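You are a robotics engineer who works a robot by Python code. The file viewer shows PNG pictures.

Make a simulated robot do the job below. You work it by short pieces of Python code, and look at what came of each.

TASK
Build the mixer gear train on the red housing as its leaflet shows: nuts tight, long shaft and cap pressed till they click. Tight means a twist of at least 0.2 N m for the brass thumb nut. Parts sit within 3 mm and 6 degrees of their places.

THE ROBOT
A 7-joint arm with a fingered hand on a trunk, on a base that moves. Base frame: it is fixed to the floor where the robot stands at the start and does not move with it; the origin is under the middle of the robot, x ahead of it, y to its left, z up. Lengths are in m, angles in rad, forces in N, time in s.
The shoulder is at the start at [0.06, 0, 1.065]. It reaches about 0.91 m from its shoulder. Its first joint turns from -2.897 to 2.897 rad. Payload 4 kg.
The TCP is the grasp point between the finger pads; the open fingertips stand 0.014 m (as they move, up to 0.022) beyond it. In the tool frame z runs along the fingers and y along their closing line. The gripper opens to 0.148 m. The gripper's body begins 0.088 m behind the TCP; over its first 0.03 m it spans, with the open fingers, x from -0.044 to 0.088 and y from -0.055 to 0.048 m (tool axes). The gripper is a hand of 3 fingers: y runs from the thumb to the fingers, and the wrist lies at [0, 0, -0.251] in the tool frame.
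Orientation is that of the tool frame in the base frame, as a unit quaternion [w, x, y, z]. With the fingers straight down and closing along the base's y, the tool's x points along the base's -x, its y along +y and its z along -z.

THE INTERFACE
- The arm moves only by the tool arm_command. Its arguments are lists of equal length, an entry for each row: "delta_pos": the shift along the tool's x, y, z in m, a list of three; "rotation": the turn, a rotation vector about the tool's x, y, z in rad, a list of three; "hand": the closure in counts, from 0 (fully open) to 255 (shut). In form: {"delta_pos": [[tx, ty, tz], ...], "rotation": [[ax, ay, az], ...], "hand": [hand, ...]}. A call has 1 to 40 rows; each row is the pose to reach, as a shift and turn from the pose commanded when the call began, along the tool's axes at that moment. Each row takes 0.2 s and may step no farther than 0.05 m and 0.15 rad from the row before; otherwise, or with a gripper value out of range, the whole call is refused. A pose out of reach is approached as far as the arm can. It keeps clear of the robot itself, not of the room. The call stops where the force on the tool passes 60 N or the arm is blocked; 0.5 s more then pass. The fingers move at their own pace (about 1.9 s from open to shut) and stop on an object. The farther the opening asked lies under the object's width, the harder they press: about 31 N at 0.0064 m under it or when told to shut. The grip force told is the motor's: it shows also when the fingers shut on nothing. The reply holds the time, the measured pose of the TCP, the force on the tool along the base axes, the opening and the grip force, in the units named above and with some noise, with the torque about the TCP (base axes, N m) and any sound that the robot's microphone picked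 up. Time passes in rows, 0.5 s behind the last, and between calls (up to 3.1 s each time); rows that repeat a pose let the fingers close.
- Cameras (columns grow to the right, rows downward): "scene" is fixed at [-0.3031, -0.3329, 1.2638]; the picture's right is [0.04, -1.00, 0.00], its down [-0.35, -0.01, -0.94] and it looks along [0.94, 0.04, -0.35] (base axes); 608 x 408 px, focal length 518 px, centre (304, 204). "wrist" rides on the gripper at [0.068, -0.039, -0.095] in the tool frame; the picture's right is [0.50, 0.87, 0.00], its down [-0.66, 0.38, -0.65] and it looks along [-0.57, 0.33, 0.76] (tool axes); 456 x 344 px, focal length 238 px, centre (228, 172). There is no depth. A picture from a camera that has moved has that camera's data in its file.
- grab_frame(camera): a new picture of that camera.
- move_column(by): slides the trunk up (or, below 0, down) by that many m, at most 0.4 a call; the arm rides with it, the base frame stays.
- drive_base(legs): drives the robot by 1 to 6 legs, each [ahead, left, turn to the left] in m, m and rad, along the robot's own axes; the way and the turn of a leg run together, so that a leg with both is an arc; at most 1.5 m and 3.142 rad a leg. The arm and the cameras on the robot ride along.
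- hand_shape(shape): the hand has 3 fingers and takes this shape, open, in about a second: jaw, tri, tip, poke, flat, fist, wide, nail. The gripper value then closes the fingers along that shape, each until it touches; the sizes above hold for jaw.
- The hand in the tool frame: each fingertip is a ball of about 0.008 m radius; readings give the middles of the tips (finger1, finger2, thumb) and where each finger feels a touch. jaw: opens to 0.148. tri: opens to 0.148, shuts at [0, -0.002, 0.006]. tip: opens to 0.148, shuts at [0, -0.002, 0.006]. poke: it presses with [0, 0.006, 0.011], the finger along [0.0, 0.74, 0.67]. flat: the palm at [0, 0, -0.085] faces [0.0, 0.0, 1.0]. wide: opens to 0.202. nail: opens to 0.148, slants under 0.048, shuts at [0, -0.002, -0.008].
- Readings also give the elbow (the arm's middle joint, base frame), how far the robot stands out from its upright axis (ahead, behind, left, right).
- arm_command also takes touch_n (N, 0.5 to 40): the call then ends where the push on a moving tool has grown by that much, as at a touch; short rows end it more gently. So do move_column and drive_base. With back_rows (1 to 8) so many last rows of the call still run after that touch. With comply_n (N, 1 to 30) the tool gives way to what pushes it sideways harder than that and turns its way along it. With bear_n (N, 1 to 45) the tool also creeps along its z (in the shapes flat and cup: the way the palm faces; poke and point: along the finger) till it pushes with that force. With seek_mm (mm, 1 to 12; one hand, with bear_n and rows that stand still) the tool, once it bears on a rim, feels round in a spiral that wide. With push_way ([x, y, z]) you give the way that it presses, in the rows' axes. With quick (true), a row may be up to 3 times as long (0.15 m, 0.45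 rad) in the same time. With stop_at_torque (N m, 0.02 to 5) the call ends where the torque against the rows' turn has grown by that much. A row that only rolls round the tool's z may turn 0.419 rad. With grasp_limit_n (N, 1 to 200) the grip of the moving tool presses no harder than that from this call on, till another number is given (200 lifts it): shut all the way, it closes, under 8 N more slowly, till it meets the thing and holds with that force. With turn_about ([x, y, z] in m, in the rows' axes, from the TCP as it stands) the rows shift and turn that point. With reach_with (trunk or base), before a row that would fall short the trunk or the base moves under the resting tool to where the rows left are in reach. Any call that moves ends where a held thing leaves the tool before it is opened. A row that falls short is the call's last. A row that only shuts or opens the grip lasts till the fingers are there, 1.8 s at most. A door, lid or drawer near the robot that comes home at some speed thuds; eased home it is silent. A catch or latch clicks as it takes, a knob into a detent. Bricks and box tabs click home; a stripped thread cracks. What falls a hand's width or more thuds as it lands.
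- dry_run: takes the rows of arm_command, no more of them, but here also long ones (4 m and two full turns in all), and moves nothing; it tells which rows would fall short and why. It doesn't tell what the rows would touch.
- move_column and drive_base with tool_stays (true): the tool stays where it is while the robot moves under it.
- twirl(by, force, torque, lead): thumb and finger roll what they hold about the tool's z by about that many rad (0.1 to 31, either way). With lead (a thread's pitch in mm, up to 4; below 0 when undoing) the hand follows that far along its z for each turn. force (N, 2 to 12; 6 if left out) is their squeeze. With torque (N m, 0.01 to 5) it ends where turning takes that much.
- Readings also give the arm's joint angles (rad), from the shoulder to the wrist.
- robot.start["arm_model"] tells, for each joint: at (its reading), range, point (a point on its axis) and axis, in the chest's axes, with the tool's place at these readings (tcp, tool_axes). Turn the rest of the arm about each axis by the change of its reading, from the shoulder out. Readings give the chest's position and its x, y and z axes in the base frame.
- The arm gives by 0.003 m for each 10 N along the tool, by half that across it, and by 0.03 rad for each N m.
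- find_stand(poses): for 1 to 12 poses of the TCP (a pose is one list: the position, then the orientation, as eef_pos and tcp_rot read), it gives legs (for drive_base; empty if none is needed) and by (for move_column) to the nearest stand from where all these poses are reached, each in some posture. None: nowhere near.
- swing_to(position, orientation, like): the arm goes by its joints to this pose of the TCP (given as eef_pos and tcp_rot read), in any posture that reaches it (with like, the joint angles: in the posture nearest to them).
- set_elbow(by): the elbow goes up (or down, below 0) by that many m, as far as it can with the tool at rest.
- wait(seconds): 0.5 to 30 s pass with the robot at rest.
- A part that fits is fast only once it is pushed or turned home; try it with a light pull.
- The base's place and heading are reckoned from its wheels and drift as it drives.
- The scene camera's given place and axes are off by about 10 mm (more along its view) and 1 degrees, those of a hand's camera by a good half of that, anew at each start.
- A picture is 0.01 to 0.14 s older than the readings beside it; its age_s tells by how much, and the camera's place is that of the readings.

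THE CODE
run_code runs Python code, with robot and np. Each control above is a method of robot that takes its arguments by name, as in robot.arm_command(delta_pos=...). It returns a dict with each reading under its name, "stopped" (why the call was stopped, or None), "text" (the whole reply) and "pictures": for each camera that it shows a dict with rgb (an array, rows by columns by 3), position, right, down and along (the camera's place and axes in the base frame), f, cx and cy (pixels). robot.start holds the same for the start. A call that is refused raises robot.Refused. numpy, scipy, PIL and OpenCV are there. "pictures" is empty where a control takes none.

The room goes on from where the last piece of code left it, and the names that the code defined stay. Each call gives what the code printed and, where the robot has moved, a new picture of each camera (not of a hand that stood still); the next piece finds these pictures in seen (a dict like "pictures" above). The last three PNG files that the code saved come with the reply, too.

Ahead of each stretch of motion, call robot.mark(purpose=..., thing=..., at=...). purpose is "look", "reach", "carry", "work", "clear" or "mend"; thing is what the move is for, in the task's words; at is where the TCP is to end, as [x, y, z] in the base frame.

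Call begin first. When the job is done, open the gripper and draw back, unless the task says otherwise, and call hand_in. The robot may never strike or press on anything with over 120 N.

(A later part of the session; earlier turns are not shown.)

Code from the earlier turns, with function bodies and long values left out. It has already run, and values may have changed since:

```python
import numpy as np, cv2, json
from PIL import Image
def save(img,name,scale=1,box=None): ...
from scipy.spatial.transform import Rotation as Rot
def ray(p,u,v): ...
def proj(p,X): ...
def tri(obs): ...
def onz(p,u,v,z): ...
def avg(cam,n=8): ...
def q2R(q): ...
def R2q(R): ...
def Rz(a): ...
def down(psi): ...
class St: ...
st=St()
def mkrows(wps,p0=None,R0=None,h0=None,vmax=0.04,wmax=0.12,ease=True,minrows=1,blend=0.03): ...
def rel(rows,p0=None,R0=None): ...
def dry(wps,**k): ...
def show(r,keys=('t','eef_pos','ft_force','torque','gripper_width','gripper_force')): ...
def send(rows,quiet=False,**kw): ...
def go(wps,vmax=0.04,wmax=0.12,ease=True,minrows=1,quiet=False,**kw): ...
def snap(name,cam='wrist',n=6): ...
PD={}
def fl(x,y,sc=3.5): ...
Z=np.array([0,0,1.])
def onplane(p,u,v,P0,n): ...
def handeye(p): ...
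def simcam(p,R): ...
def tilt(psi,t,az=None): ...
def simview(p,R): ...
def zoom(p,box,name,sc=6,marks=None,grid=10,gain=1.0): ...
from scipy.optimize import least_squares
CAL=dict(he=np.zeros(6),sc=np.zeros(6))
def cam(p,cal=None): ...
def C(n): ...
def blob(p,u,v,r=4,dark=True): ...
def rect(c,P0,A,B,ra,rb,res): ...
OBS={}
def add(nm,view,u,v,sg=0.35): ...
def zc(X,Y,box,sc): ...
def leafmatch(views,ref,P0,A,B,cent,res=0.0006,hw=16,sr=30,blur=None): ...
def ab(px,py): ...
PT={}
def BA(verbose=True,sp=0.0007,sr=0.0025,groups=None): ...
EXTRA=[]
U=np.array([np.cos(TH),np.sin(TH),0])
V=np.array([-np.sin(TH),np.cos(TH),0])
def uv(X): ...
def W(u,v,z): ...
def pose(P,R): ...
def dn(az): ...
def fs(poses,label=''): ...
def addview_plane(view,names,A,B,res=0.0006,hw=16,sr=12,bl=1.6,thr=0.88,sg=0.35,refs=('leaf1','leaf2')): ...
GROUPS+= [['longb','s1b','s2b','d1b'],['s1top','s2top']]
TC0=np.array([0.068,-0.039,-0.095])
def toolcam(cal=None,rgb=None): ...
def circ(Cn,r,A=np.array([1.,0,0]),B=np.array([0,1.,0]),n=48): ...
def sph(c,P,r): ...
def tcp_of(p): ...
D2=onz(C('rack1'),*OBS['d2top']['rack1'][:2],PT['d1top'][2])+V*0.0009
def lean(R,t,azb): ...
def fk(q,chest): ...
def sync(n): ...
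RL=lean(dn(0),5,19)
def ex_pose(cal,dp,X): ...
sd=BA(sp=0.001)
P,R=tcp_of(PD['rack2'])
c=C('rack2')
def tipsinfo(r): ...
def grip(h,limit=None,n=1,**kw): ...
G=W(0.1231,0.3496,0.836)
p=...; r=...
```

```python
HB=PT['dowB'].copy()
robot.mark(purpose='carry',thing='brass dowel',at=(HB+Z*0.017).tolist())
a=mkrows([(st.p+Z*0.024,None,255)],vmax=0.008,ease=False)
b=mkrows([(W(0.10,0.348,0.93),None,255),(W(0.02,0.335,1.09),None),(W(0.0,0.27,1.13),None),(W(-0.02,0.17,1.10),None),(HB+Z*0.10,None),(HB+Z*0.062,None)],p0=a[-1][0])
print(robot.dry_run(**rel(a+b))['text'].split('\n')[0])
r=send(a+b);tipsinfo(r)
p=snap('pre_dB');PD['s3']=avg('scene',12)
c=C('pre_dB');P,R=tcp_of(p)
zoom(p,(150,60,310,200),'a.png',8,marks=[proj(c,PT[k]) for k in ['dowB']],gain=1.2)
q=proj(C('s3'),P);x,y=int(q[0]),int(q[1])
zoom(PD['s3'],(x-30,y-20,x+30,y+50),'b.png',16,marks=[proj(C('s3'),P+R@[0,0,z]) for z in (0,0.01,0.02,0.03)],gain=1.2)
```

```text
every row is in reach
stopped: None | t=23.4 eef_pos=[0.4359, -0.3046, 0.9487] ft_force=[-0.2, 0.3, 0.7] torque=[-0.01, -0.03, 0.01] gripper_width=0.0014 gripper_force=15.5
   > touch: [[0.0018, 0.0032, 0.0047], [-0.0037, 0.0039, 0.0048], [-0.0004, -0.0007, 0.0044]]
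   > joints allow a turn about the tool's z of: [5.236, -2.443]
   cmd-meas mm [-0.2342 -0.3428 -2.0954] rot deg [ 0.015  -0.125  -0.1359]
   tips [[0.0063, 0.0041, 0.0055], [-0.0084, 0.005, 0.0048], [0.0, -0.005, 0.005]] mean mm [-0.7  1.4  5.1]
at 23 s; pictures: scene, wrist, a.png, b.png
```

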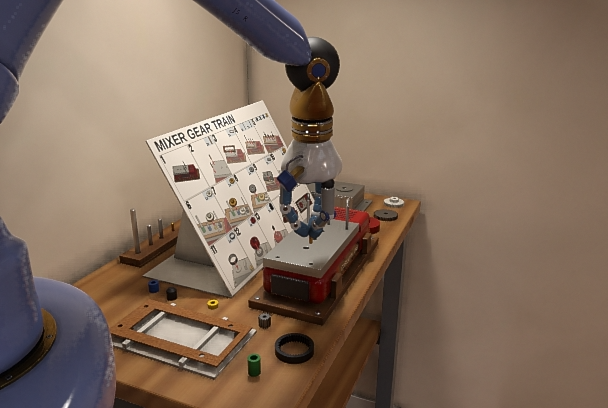

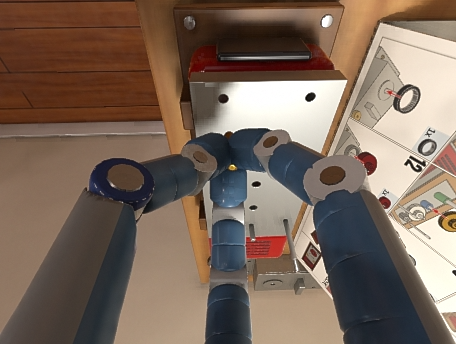

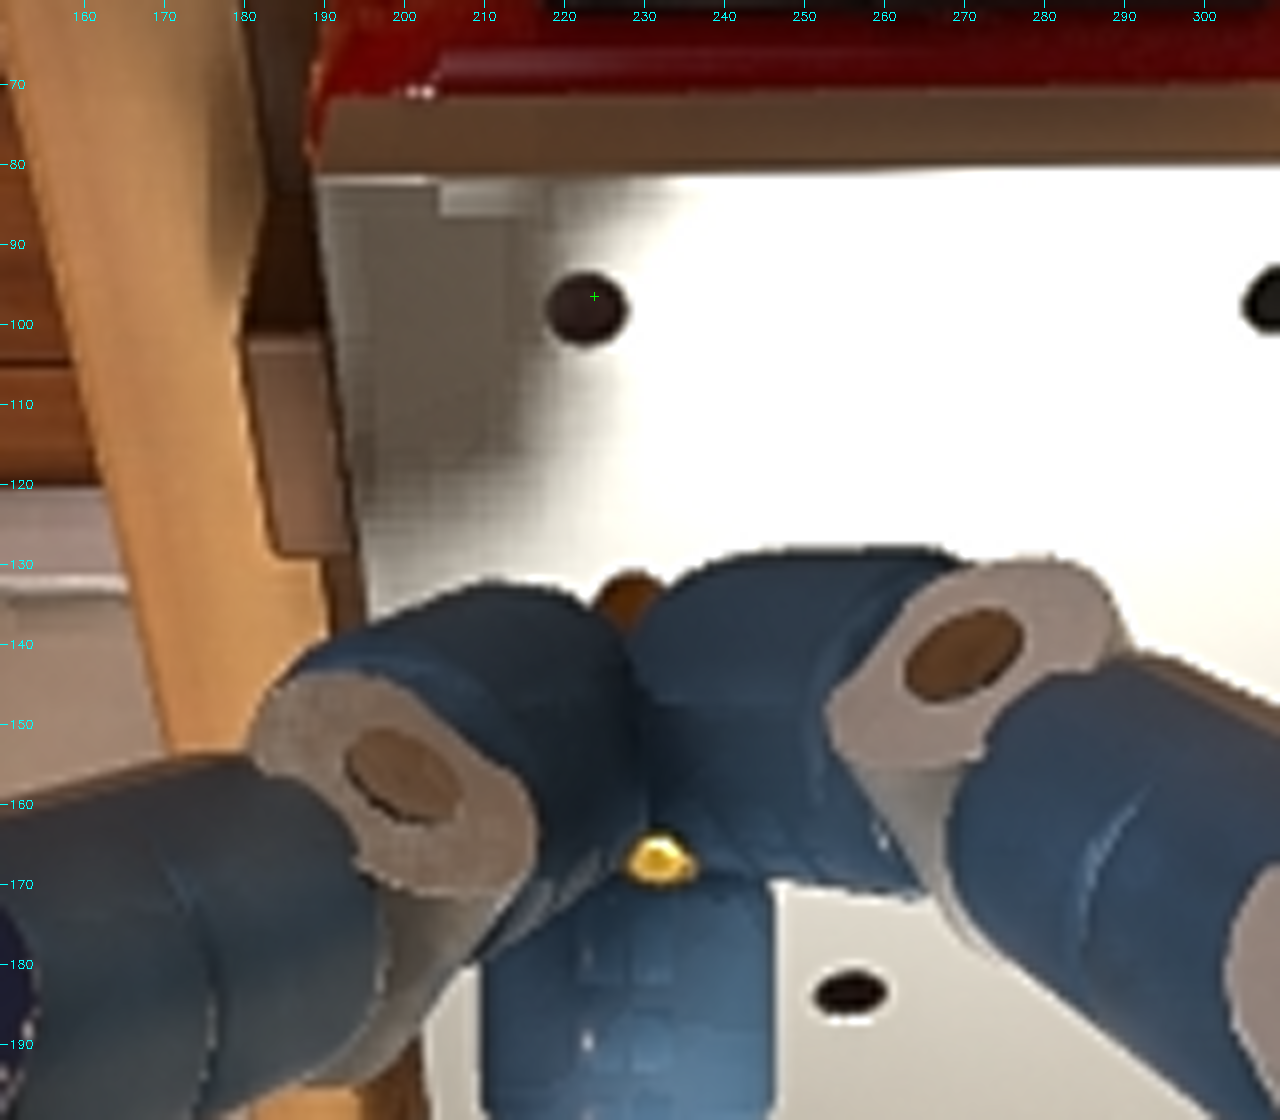

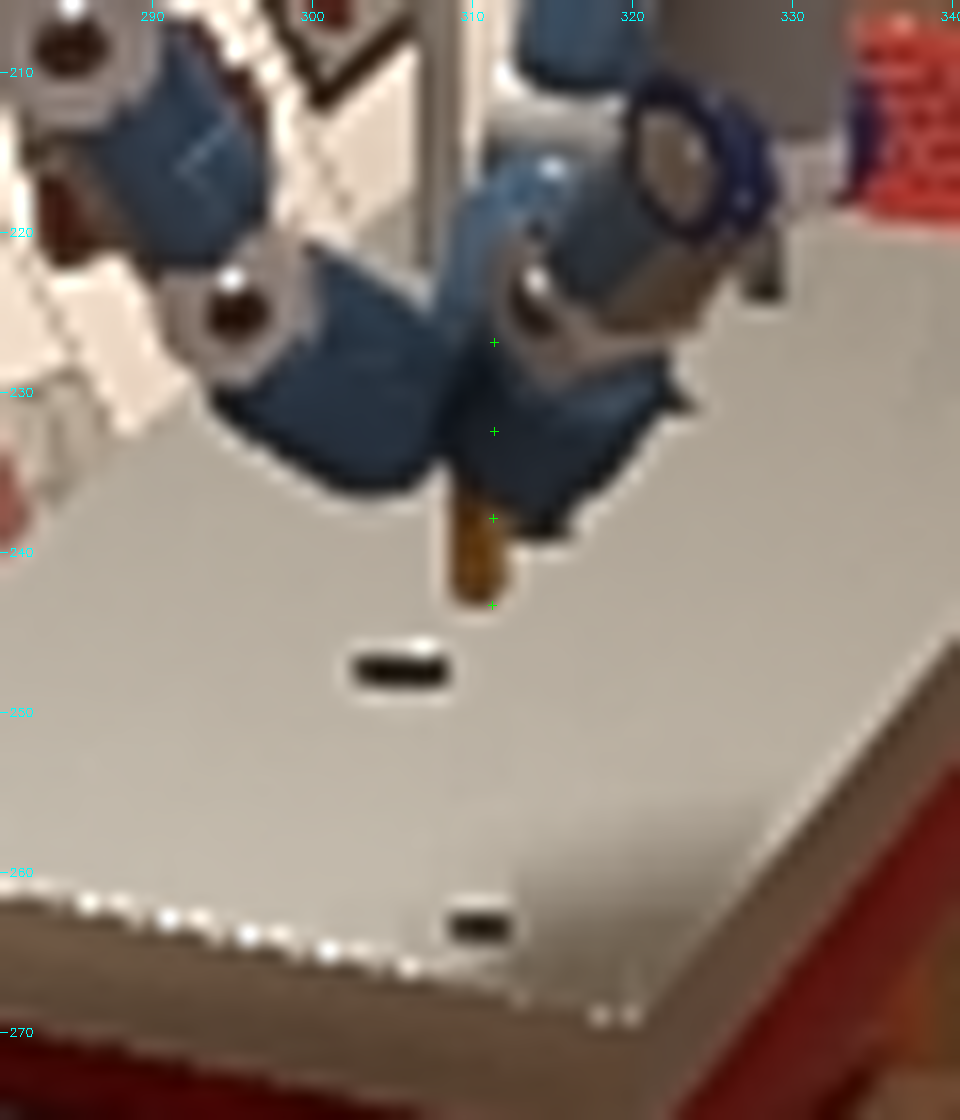

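```python
def addblob(k,view,r,sg=0.25,guess=None):
    q=proj(C(view),PT[k]) if guess is None else guess
    u,v=blob(PD[view],q[0],q[1],r);add(k,view,u,v,sg);print(k,view,np.round(q,1),'->',round(u,2),round(v,2))
add('dowB','pre_dB',*zc(587,309,(150,60),8),0.3)
for k,r in [('dowA',7),('hole2',6),('hole3',5.5)]: addblob(k,'pre_dB',r)
sd=BA(sp=0.001)
PD['s3']['f']=517.5
tip,e=tri([(C('pre_dB'),228.7,135.0),(C('s3'),310.3,242.6)])
P,R=tcp_of(PD['pre_dB']);print('tip',uv(tip),e,'hole',uv(PT['dowB']),'tcp',uv(P),'tip in tool',R.T@(tip-P))
c=C('pre_dB');top=onz(c,231.9,166.2,tip[2]+0.028);print('top',uv(top))
top=onz(c,231.9,166.2,tip[2]+0.030);print('top',uv(top))
print(np.array(st.last['touch']).mean(0)@R.T@np.stack([U,V,Z],1))
```

```text
dowA pre_dB [311.5  95. ] -> 309.89 96.63
hole2 pre_dB [256.5 183.4] -> 255.8 183.72
hole3 pre_dB [253.1 206.6] -> 252.8 207.16
cost 36.63118639110362 he mm [ 0.4307 -0.3309  5.5738] deg [-0.5221 -0.0819  0.3552] sd [0.3644 2.0843 2.1271] [0.1262 0.1263 0.1349]
sc mm [-9.8624 -8.9413 -9.7631] deg [-0.5705  0.0562 -0.3194] sd [1.6638 3.1043 1.9301]
leaf1 27 med 0.05 [] [ 0.08 -0.62 -0.64 -0.07  0.12  0.01]
leaf2 28 med 0.04 [] [-0.57  0.36  1.28  0.07 -0.09  0.01]
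leaf3 27 med 0.05 [] [-0.39 -0.99  0.15  0.05  0.    0.02]
pre_dB 4 med 0.05 [] [-0.88  0.7   0.44  0.01  0.   -0.04]
rack1 10 med 0.06 [] [-1.18 -0.46  0.11 -0.05  0.03 -0.02]
rack2 4 med 0.06 [] [-0.29  0.71  0.68  0.02 -0.02  0.01]
s1 59 med 0.07 [] 
w0 55 med 0.09 [] [-0.51 -0.24  0.86 -0.05 -0.05 -0.05]
tip [-0.047  -0.0264  0.9187] [0.0001, 0.0001] hole [-0.0521 -0.0292  0.8843] tcp [-0.0515 -0.0286  0.9487] tip in tool [-0.0011  0.0022  0.0303]
top [-0.0485 -0.0258  0.9467]
top [-0.0505 -0.0259  0.9487]
[ 0.0021  0.0016 -0.0044]
at 23 s; pictures: none, as the robot has not moved
```

```python
def align(d,frac=1.0):
    d=np.asarray(d)/np.linalg.norm(d);ax=np.cross(d,-Z);n=np.linalg.norm(ax)
    return Rot.from_rotvec(ax/n*np.arcsin(n)*frac).as_matrix() if n>1e-9 else np.eye(3)
def delta(Rw,tipw,P,goal):
    """new commanded pose that turns by Rw (world) and takes the point tipw (hand at P) to goal"""
    return st.p+(goal-Rw@(tipw-P))-P, Rw@st.R
Rw=align(tip-W(-0.050,-0.0259,0.9485),0.85)
HB=PT['dowB'].copy()
p1,R1=delta(Rw,tip,P,HB+Z*0.004)
r=go([(p1+Z*0.008,R1),(p1,R1)],vmax=0.012,wmax=0.05)
p=snap('pre_dB2');PD['s4']=avg('scene',12)
a=zoom(p,(190,100,270,180),None,10,gain=1.2);b=zoom(PD['s4'],(290,235,330,275),None,20,gain=1.2)
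Image.fromarray(np.hstack([a,b])).save('a.png')
```

```text
stopped: None | t=24.7 eef_pos=[0.4302, -0.3073, 0.9185] ft_force=[0.0, 0.0, 0.9] torque=[0.0, 0.02, 0.0] gripper_width=0.0016 gripper_force=14.7
   > touch: [[0.0014, 0.003, 0.0057], [-0.0039, 0.0046, 0.005], [0.0006, 0.0, 0.0047]]
   > joints allow a turn about the tool's z of: [5.236, -2.443]
   cmd-meas mm [ 1.9934  0.2081 -2.066 ] rot deg [ 0.0668 -0.2183 -0.1399]
at 25 s; pictures: scene, wrist, a.png
```

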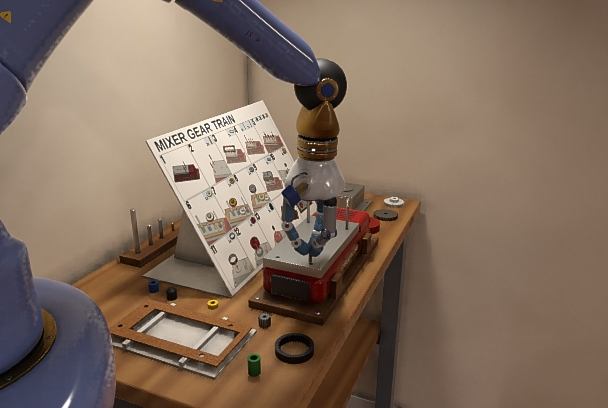

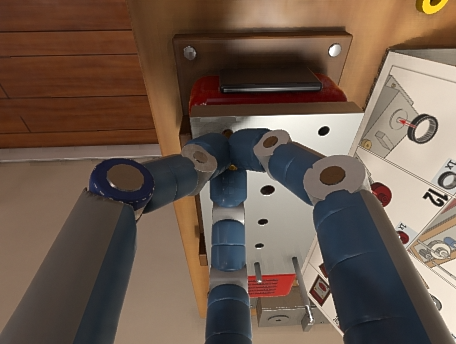

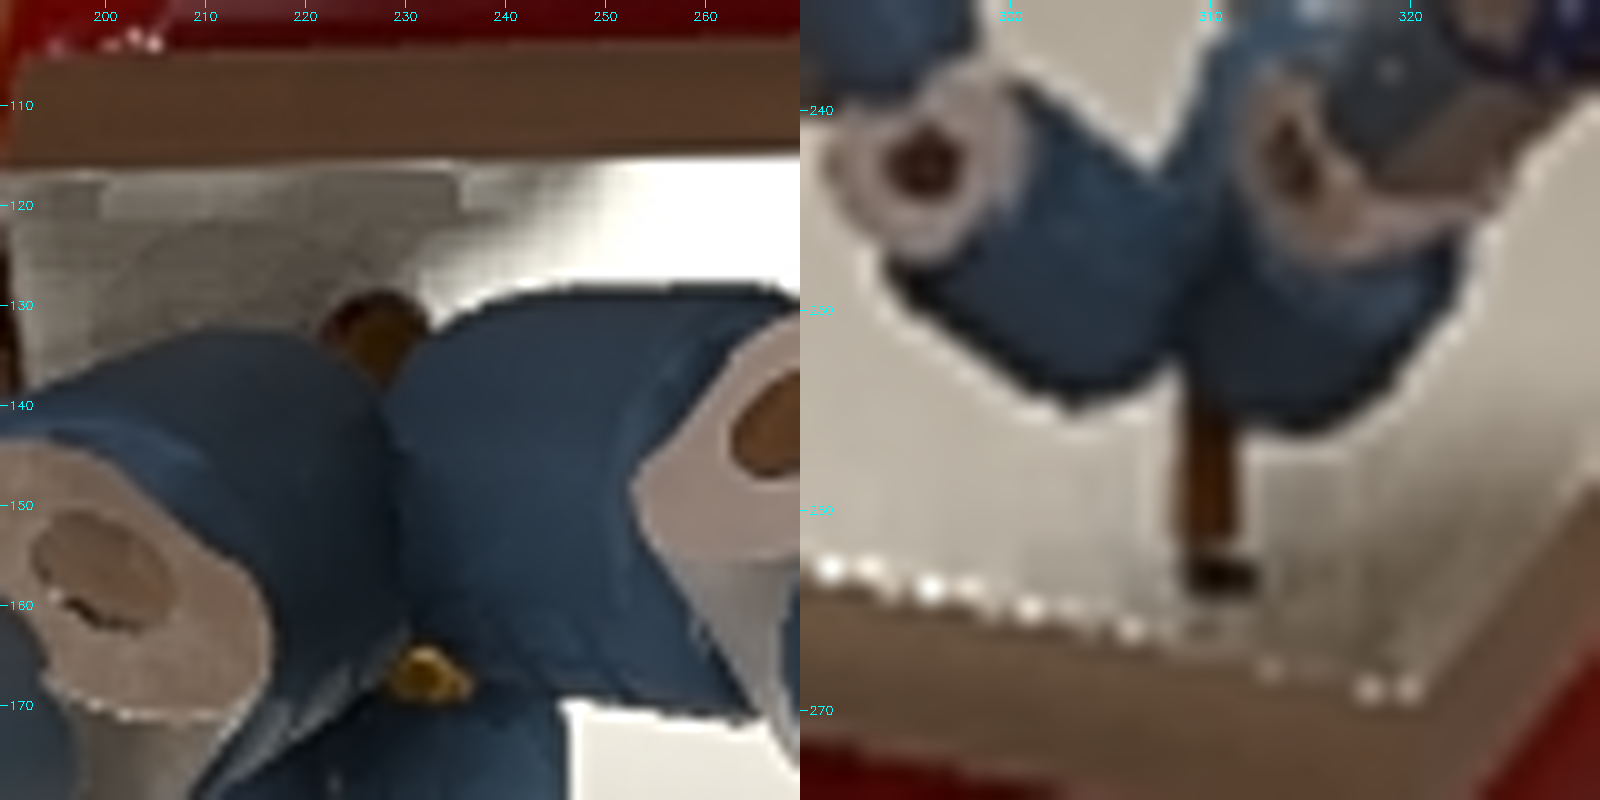

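```python
p0=st.p.copy();z0=st.last['eef_pos'][2]
q=p0-V*0.0009
rows=[(q-Z*0.001,st.R,255)]+[(q-Z*d,st.R,255) for d in np.arange(0.004,0.0201,0.002)]
r=send(rows,touch_n=4);print('sank mm',(z0-r['eef_pos'][2])*1e3)
p=snap('in_dB');PD['s5']=avg('scene',8)
a=zoom(p,(190,100,270,180),None,10,gain=1.4);b=zoom(PD['s5'],(290,235,330,275),None,20,gain=1.2)
Image.fromarray(np.hstack([a,b])).save('a.png')
```

```text
stopped: stopped in row 4: the force on the tool changed by as much as was asked; the commanded pose now lies on the row's line, as far along as the tool got | t=26.0 eef_pos=[0.4314, -0.3089, 0.9142] ft_force=[-0.3, -0.2, 3.1] torque=[-0.04, -0.01, -0.03] gripper_width=0.0013 gripper_force=14.7
   > touch: [[0.0018, 0.0028, 0.0053], [-0.0039, 0.0032, 0.0041], [-0.0004, -0.0004, 0.005]]
   > joints allow a turn about the tool's z of: [5.236, -2.443]
   > stopped in row 4: the force on the tool changed by as much as was asked; the commanded pose now lies on the row's line, as far along as the tool got
   cmd-meas mm [  0.4768   0.9656 -17.766 ] rot deg [ 0.012  -0.0633 -0.2408]
sank mm 4.2999999999999705
at 26 s; pictures: scene, wrist, a.png
```

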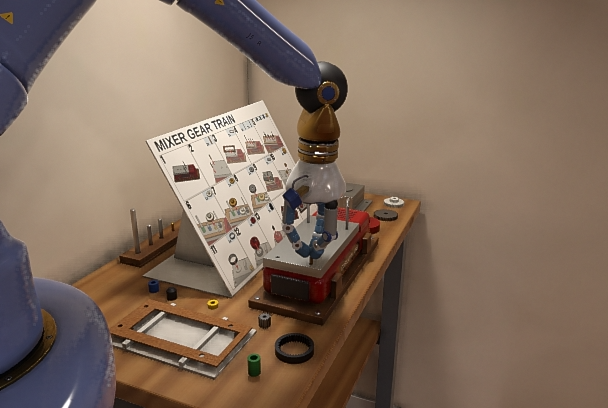

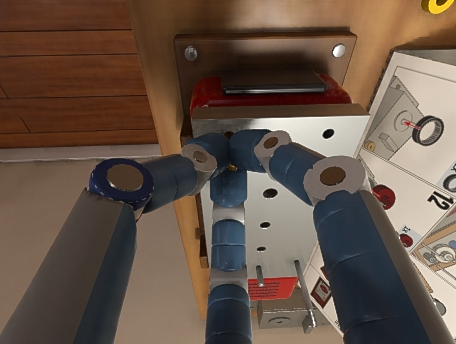

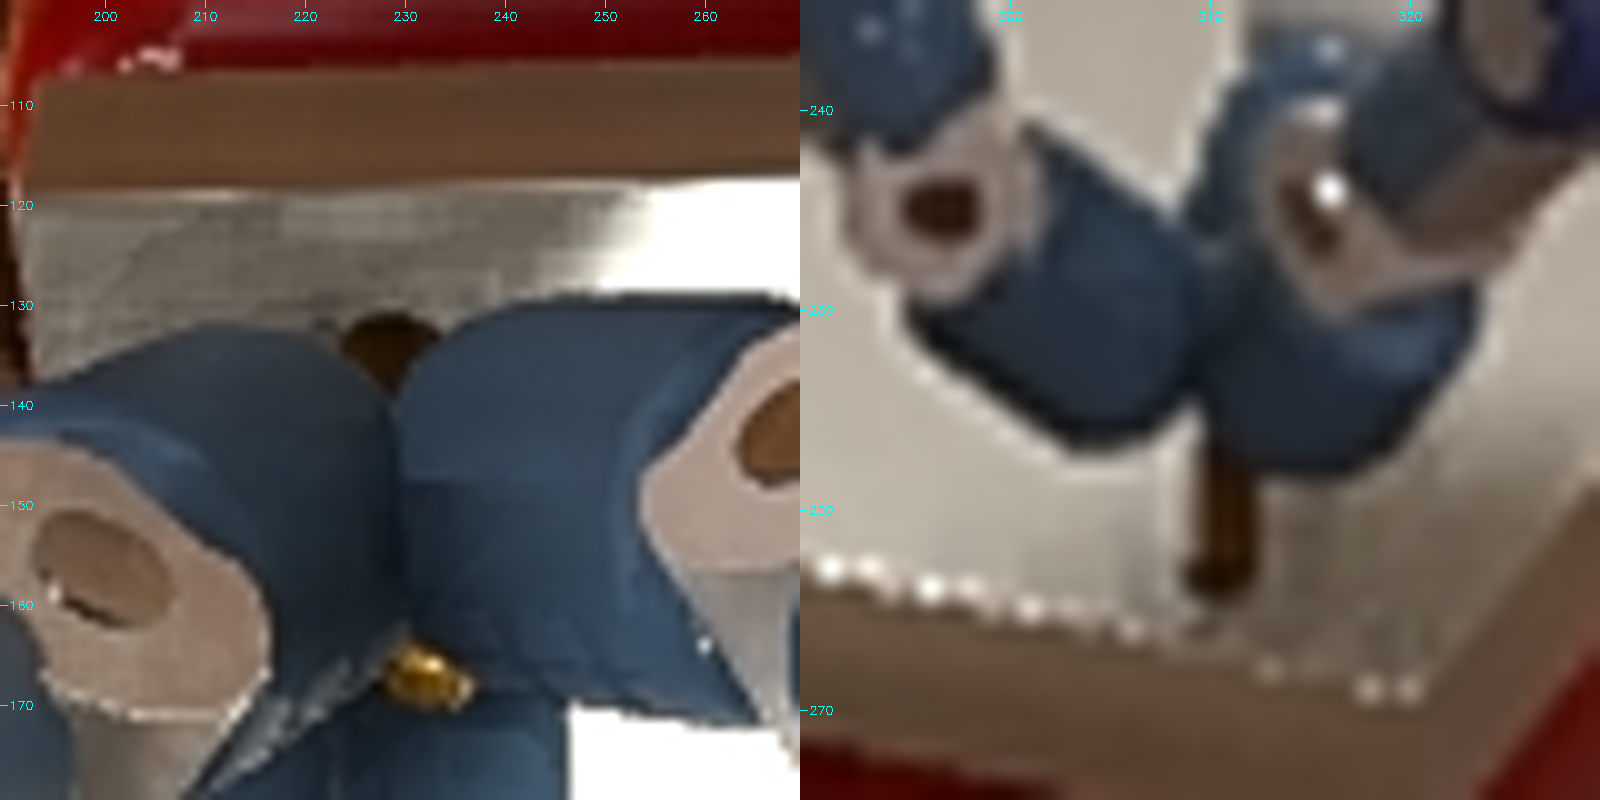

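```python
def reg(view,names,sg=0.25,sp=0.001,sr=0.002,verbose=True):
    """register one wrist view to the known landmarks (pose only)"""
    p=PD[view];ks=[k for k in OBS if view in OBS[k] and k in PT] if names is None else names
    X=np.array([PT[k] for k in ks]);q=np.array([OBS[k][view] for k in ks])
    def f(d):
        p['dp']=d;return np.r_[((proj(cam(p),X)-q[:,:2])/q[:,2:]).ravel(),d[:3]/sp,d[3:]/sr,(p['position']+d[:3]-p['R']@TC0-p['eef'])/0.001]
    so=least_squares(f,np.zeros(6),x_scale=0.001);f(so.x)
    if verbose: print('reg',view,(so.x[:3]*1e3).round(2),np.degrees(so.x[3:]).round(2),'res',np.linalg.norm(proj(cam(p),X)-q[:,:2],axis=1).round(2))
for v in ['pre_dB2','in_dB']:
    for k,r in [('dowA',9),('holeL',10),('hole2',7),('hole3',6)]: addblob(k,v,r)
    reg(v,None);print(uv(tcp_of(PD[v])[0]),proj(C(v),PT['dowB']))
ims=[zoom(PD[v],(210,118,250,148),None,20,gain=2.2,marks=[proj(C(v),circ(PT['dowB'],0.0034))]) for v in ['pre_dB2','in_dB']]
Image.fromarray(np.hstack(ims)).save('a.png')
zoom(PD['pre_dB'],(205,85,245,115),'b.png',20,marks=[proj(C('pre_dB'),circ(PT['dowB'],0.0034))])
```

```text
dowA pre_dB2 [327.  131.1] -> 323.28 130.59
holeL pre_dB2 [269.6 190.9] -> 267.11 189.63
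hole2 pre_dB2 [264.7 222.5] -> 262.45 221.29
hole3 pre_dB2 [260.8 246.7] -> 258.88 245.19
reg pre_dB2 [-0.3   1.32  1.71] [ 0.06 -0.09  0.06] res [0.09 0.15 0.11 0.09]
[-0.0556 -0.0313  0.919 ] [227.5352 133.2728]
dowA in_dB [329.5 131.9] -> 327.87 133.27
holeL in_dB [270.8 192.3] -> 269.77 192.86
hole2 in_dB [265.7 224. ] -> 264.59 224.48
hole3 in_dB [261.6 248.2] -> 260.79 248.47
reg in_dB [-0.81  0.7   0.26] [ 0.05 -0.03  0.06] res [0.13 0.11 0.12 0.11]
[-0.0551 -0.0326  0.915 ] [229.9497 135.9358]
at 26 s; pictures: a.png, b.png
```

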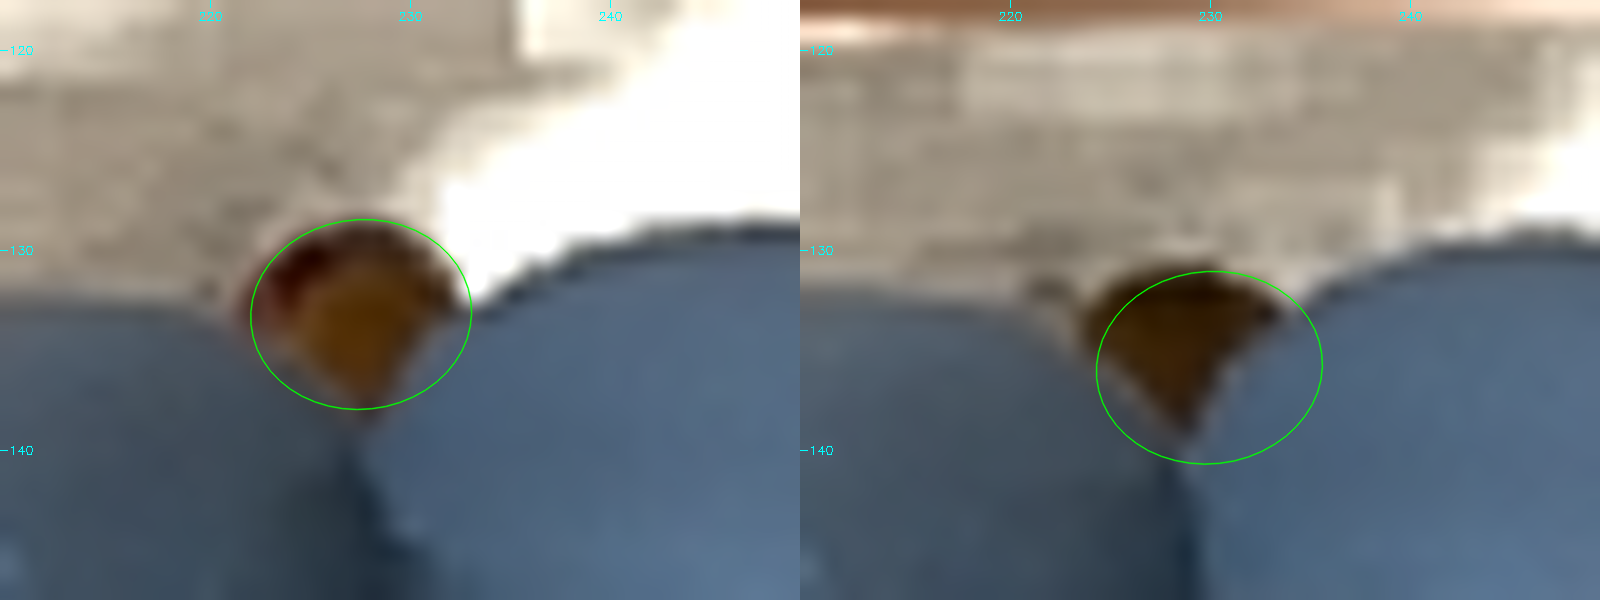

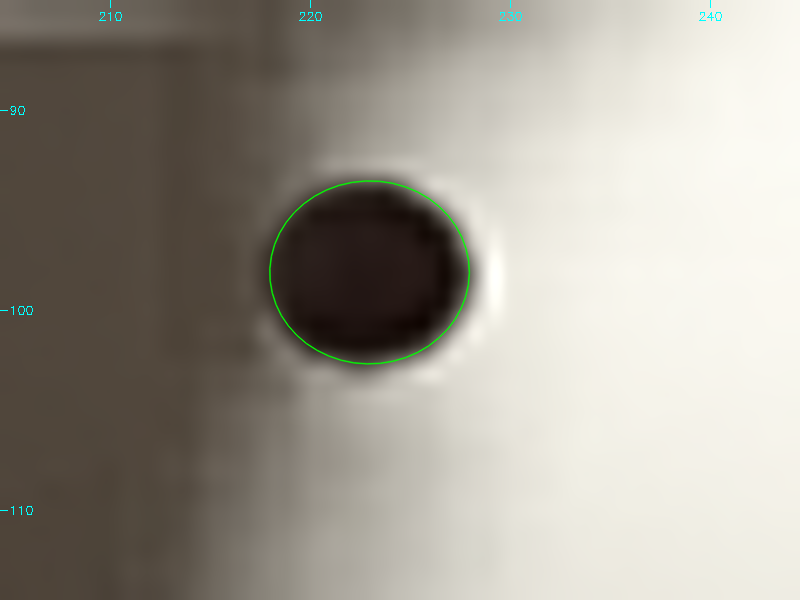

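```python
z0=st.last['eef_pos'][2]
q=st.p+V*0.00065+U*0.00055
rows=[(q+Z*0.0008,st.R,255)]+[(q-Z*d,st.R,255) for d in np.arange(0.001,0.0171,0.002)]
r=send(rows,touch_n=5);print('sank mm',(z0-r['eef_pos'][2])*1e3)
p=snap('in_dB');PD['s5']=avg('scene',8)
a=zoom(p,(190,100,270,180),None,10,gain=1.4);b=zoom(PD['s5'],(290,235,330,275),None,20,gain=1.2)
Image.fromarray(np.hstack([a,b])).save('a.png')
```

```text
stopped: stopped in row 10: the force on the tool changed by as much as was asked; the commanded pose now lies on the row's line, as far along as the tool got | t=28.9 eef_pos=[0.4317, -0.3073, 0.8997] ft_force=[-0.4, -0.1, 1.8] torque=[-0.03, -0.02, 0.01] gripper_width=0.0009 gripper_force=14.7
   > touch: [[0.002, 0.0042, 0.0048], [-0.0043, 0.0038, 0.0046], [-0.002, -0.0011, 0.0069]]
   > joints allow a turn about the tool's z of: [5.236, -2.443]
   > stopped in row 10: the force on the tool changed by as much as was asked; the commanded pose now lies on the row's line, as far along as the tool got
   cmd-meas mm [ 0.4435 -1.1851 -2.5   ] rot deg [ 0.0003 -0.0024  0.1036]
sank mm 14.499999999999957
at 29 s; pictures: scene, wrist, a.png
```

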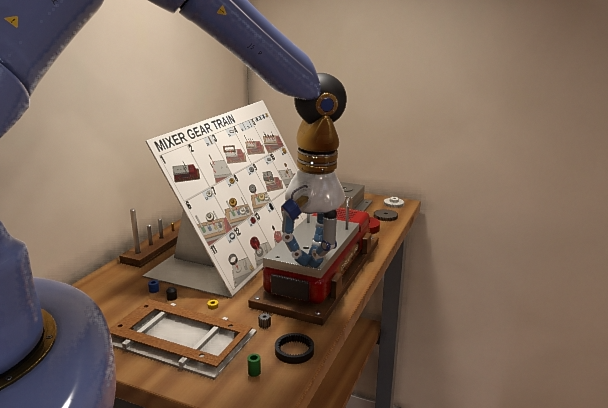

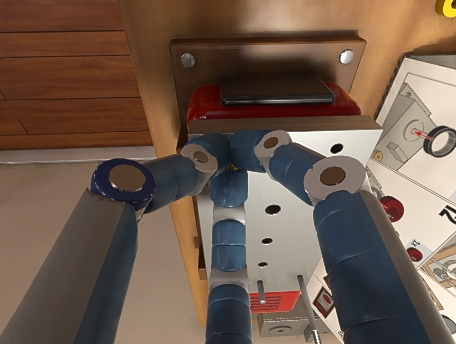

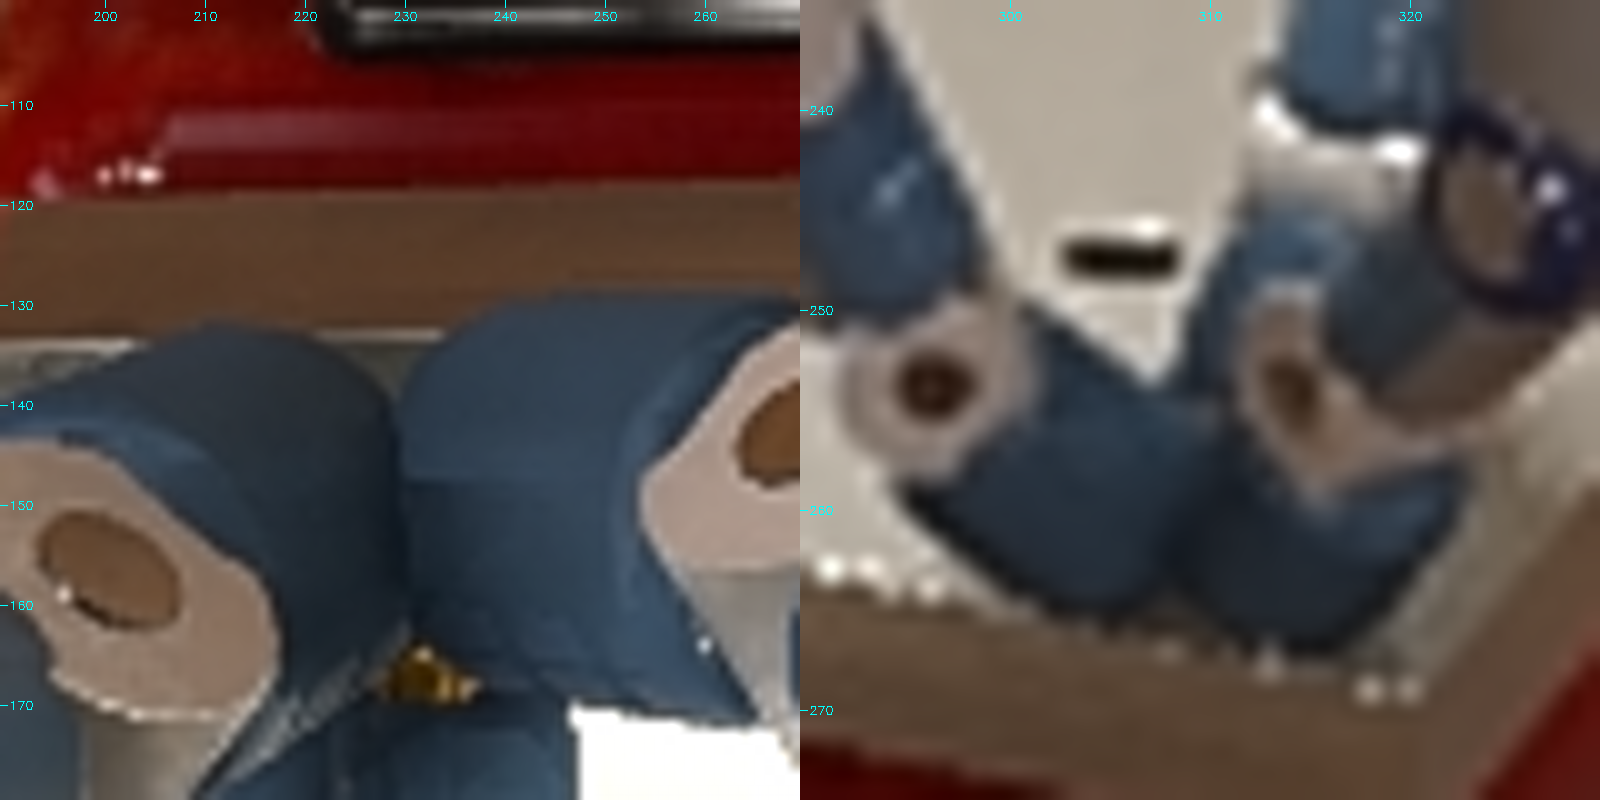

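```python
EQ=np.array([-0.0008,0.0018,0])
robot.mark(purpose='clear',thing='brass dowel',at=(st.p+Z*0.03).tolist())
r=send([(st.p+Z*0.0005,st.R,215)],quiet=True)
R0=dn(0);G=PT['d1top']+Z*0.001-R0@EQ
robot.mark(purpose='reach',thing='second brass dowel',at=G.tolist())
rows=mkrows([(st.p+Z*0.035,None,212),(W(-0.02,0.17,1.09),R0),(W(0.0,0.27,1.115),None),(W(0.03,0.34,1.08),None),(G+Z*0.06-U*0.005,None),(G+Z*0.015,None)])
print(robot.dry_run(**rel(rows))['text'].split('\n')[0])
r=send(rows);print('elbow',uv(r['elbow']))
p=snap('rack4');PD['s6']=avg('scene',8)
c=C('rack4')
a=zoom(p,(170,20,290,180),None,5,marks=[proj(c,PT[k]) for k in ['d1top','s2top','d2b']],gain=1.6);b=zoom(PD['s6'],(290,235,330,275),None,20,gain=1.2,marks=[proj(C('s1'),PT['dowB']+Z*h) for h in (0,0.016)])
Image.fromarray(np.hstack([a,b])).save('a.png')
```

```text
every row is in reach
stopped: None | t=34.9 eef_pos=[0.6976, -0.0012, 0.8516] ft_force=[-0.1, 0.0, 0.1] torque=[0.04, 0.02, -0.02] gripper_width=0.0244 gripper_force=0.1
   > joints allow a turn about the tool's z of: [4.014, -2.269]
   cmd-meas mm [ 1.6781  0.3774 -0.89  ] rot deg [-0.0057  0.2561  0.3267]
elbow [-0.2211  0.2917  1.1969]
at 35 s; pictures: scene, wrist, a.png
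```

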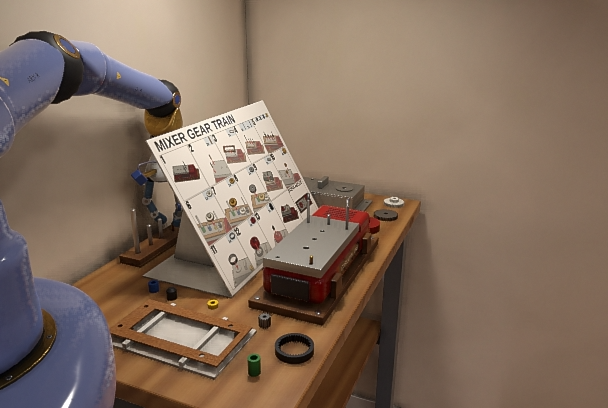

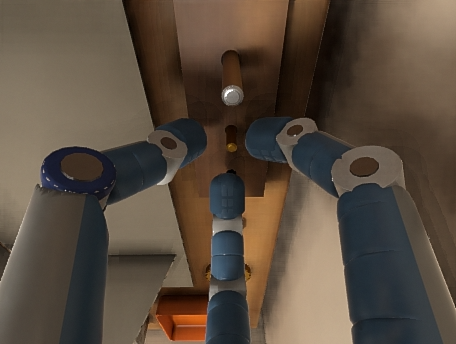

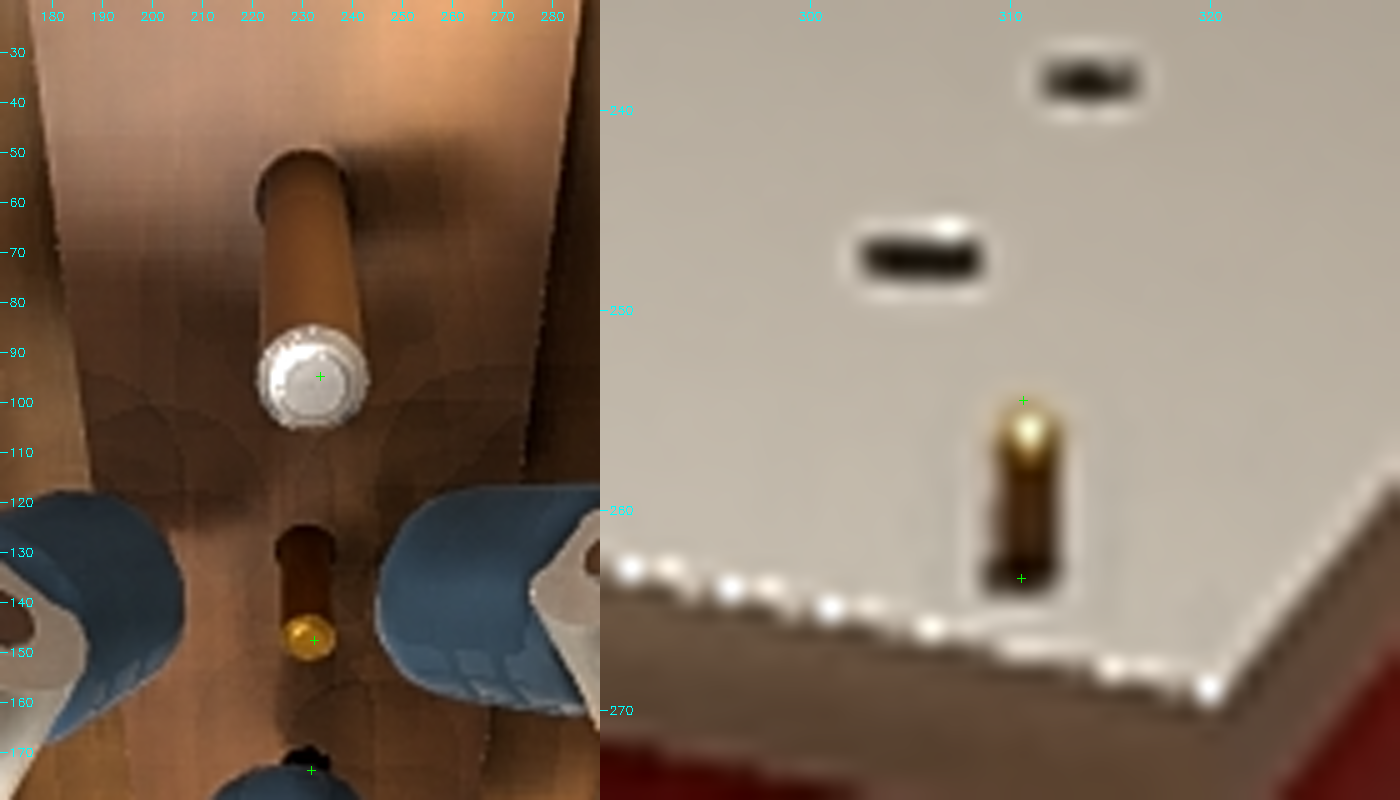

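```python
add('d1top','rack4',*zc(309,638,(170,20),5),0.4);add('s2top','rack4',*zc(313,381,(170,20),5),0.6)
reg('rack4',None);sync('rack4');print(uv(st.p))
G=PT['d1top']+Z*0.001-R0@EQ
robot.mark(purpose='reach',thing='second brass dowel',at=G.tolist())
r=go([(G,None,218)],vmax=0.006,touch_n=4)
assert not r['stopped']
r=grip(255,15)
assert len(r.get('touch',[]))==3 and r['gripper_force']>10
HA=PT['dowA'].copy()
robot.mark(purpose='carry',thing='second brass dowel',at=(HA+Z*0.015).tolist())
a=mkrows([(st.p+Z*0.024,None,255)],vmax=0.008,ease=False)
b=mkrows([(W(0.08,0.348,0.93),None,255),(W(0.02,0.335,1.09),None),(W(0.0,0.27,1.13),None),(W(-0.02,0.17,1.10),None),(HA+Z*0.09-R0@EQ,None),(HA+Z*0.04-R0@EQ,None)],p0=a[-1][0])
r=send(a+b);tipsinfo(r)
p=snap('pre_dA');PD['s7']=avg('scene',12)
for k,rr in [('holeL',10),('hole2',7),('hole3',6)]: addblob(k,'pre_dA',rr)
reg('pre_dA',None)
q=proj(C('s1'),HA);x,y=int(q[0]),int(q[1])
a=zoom(p,(200,115,260,175),None,13,gain=1.6,marks=[proj(C('pre_dA'),circ(HA,0.0034))]);b=zoom(PD['s7'],(x-15,y-25,x+15,y+5),None,26,gain=1.2,marks=[q])
Image.fromarray(np.hstack([a,b])).save('a.png');print(x-15,y-25)
```

```text
reg rack4 [-0.83  0.81  1.48] [-0.02 -0.04 -0.  ] res [0.17 0.2 ]
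[0.0878 0.347  0.851 ]
stopped: None | t=36.0 eef_pos=[0.6988, 0.0014, 0.836] ft_force=[0.4, 0.3, 0.4] torque=[0.03, 0.03, 0.0] gripper_width=0.0228 gripper_force=0.1
   > joints allow a turn about the tool's z of: [4.014, -2.269]
   cmd-meas mm [ 0.4781 -2.2226 -0.29  ] rot deg [-0.0057  0.2561  0.3267]
stopped: None | t=37.4 eef_pos=[0.6988, 0.0011, 0.836] ft_force=[0.4, -0.9, -0.3] torque=[-0.04, -0.04, 0.02] gripper_width=0.0026 gripper_force=14.6
   > mean force: [0.24, 0.11, 0.18]
   > touch: [[0.0034, 0.0027, 0.0045], [-0.0026, 0.0017, 0.0046], [0.0002, -0.0013, 0.0065]]
   > joints allow a turn about the tool's z of: [4.014, -2.269]
   cmd-meas mm [ 0.4781 -1.9226 -0.29  ] rot deg [-0.0057  0.2561  0.3267]
   tips [[0.0078, 0.0044, 0.0049], [-0.008, 0.0046, 0.0052], [0.0013, -0.007, 0.005]] mean mm [0.4 0.7 5. ]
stopped: None | t=42.2 eef_pos=[0.4544, -0.2491, 0.9248] ft_force=[0.2, 0.0, -0.1] torque=[-0.01, 0.01, -0.04] gripper_width=0.0026 gripper_force=14.9
   > touch: [[0.0028, 0.0035, 0.0051], [-0.0035, 0.0029, 0.0049], [0.0004, 0.0001, 0.0051]]
   > joints allow a turn about the tool's z of: [5.061, -2.618]
   cmd-meas mm [ 0.4231 -0.7927 -0.499 ] rot deg [-0.1036  0.049   0.2232]
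   tips [[0.0066, 0.0042, 0.0042], [-0.008, 0.0046, 0.0052], [0.0007, -0.0052, 0.0047]] mean mm [-0.2  1.2  4.7]
holeL pre_dA [189.5 184.1] -> 187.79 175.06
hole2 pre_dA [194.8 215.9] -> 191.85 215.48
hole3 pre_dA [198.7 240.2] -> 196.09 239.78
reg pre_dA [ 7.12 -2.54 -1.07] [0.15 0.33 0.34] res [4.13 2.83 1.53]
262 231
at 42 s; pictures: scene, wrist, a.png
```

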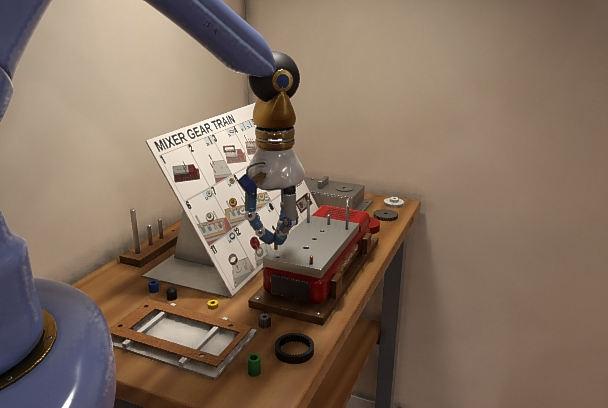

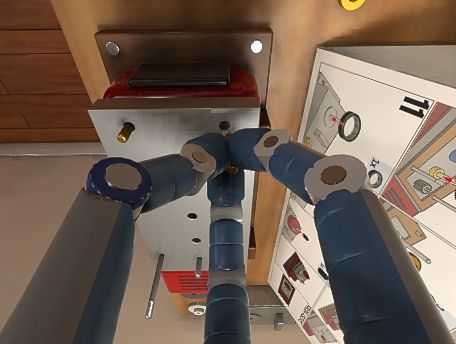

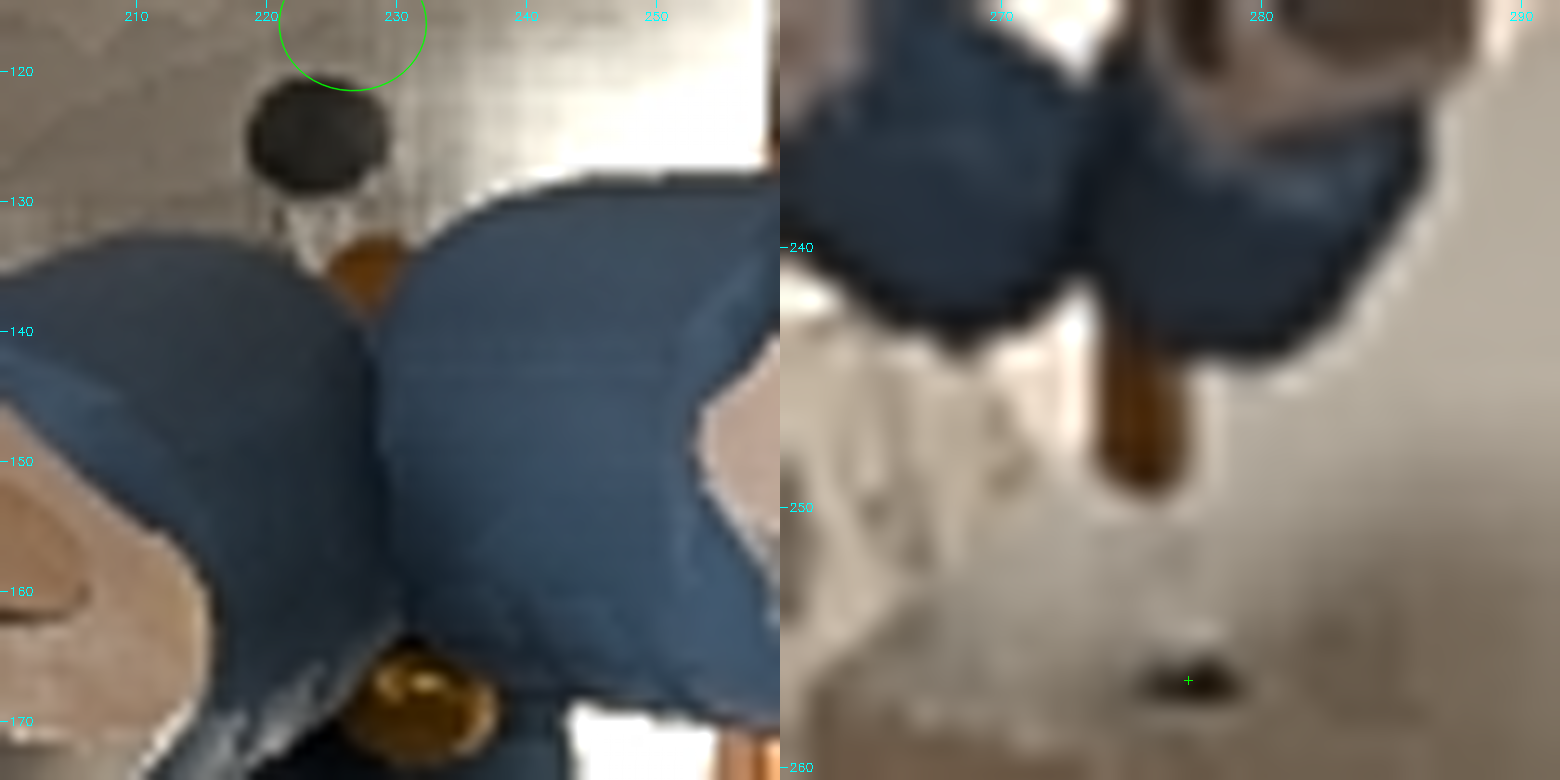

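```python
def dropview(v):
    for k in OBS: OBS[k].pop(v,None)
dropview('in_dB');OBS['holeL'].pop('pre_dA')
add('dowA','pre_dA',*zc(318,135,(200,115),13),0.25)
reg('pre_dA',None)
sd=BA(sp=0.001,verbose=False);print(CAL['he']*1e3)
for k in ['dowA','dowB','holeL','hole2','hole3']: print(k,uv(PT[k]))
tip,e=tri([(C('pre_dA'),228.9,137.0),(C('s1'),275.5,249.0)])
P,R=tcp_of(PD['pre_dA']);print('tip',uv(tip),e,'tcp',uv(P),'tip in tool',R.T@(tip-P))
print('top',uv(onz(C('pre_dA'),231.8,168.6,tip[2]+0.030)))
```

```text
reg pre_dA [0.36 1.85 0.47] [ 0.08 -0.08  0.15] res [0.02 0.18 0.05]
[ 0.3503 -0.8189  5.1508 -8.5398 -0.4791  6.5185]
dowA [-0.0529  0.0296  0.8839]
dowB [-0.0528 -0.0301  0.8839]
holeL [-0.0021 -0.0002  0.8839]
hole2 [ 0.0369 -0.0001  0.884 ]
hole3 [ 0.0748 -0.0001  0.8839]
tip [-0.0527  0.0326  0.8973] [0.0001, 0.0001] tcp [-0.0535  0.031   0.9246] tip in tool [0.0002 0.0016 0.0273]
top [-0.054   0.0336  0.9273]
at 42 s; pictures: none, as the robot has not moved
```

```python
def insert(dxy,gap,depth,h=255,touch=5,step=0.002,**kw):
    """shift by dxy while closing most of the gap, then go down by depth past the rim"""
    z0=st.last['eef_pos'][2];q=st.p+np.array([dxy[0],dxy[1],0])
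    d0=max(gap-0.004,0.0);rows=[]
    if d0>0.006: rows+=[(st.p+(q-st.p)*0.7-Z*d0*0.5,st.R,h)]
    rows+=[(q-Z*d0,st.R,h)]+[(q-Z*d,st.R,h) for d in np.arange(d0+step,gap+depth+1e-5,step)]
    r=send(rows,touch_n=touch,**kw);st.sank=z0-r['eef_pos'][2]-gap;print('past rim mm',round(st.sank*1e3,1));return r
HA=PT['dowA']
r=insert(HA-tip,tip[2]-HA[2],0.017)
PD['s8']=avg('scene',8)
zoom(PD['s8'],(260,230,330,275),'a.png',10,gain=1.2)
```

```text
stopped: stopped in row 12: the force on the tool changed by as much as was asked; the commanded pose now lies on the row's line, as far along as the tool got | t=45.1 eef_pos=[0.4519, -0.2509, 0.8991] ft_force=[0.2, 0.0, 0.9] torque=[-0.03, 0.0, -0.04] gripper_width=0.0025 gripper_force=15.1
   > touch: [[0.0035, 0.0036, 0.0047], [-0.0034, 0.004, 0.0049], [-0.0001, 0.0003, 0.005]]
   > joints allow a turn about the tool's z of: [5.061, -2.618]
   > stopped in row 12: the force on the tool changed by as much as was asked; the commanded pose now lies on the row's line, as far along as the tool got
   cmd-meas mm [ 1.7363 -1.723  -4.2437] rot deg [0.     0.     0.2232]
past rim mm 12.3
at 45 s; pictures: scene, wrist, a.png
```

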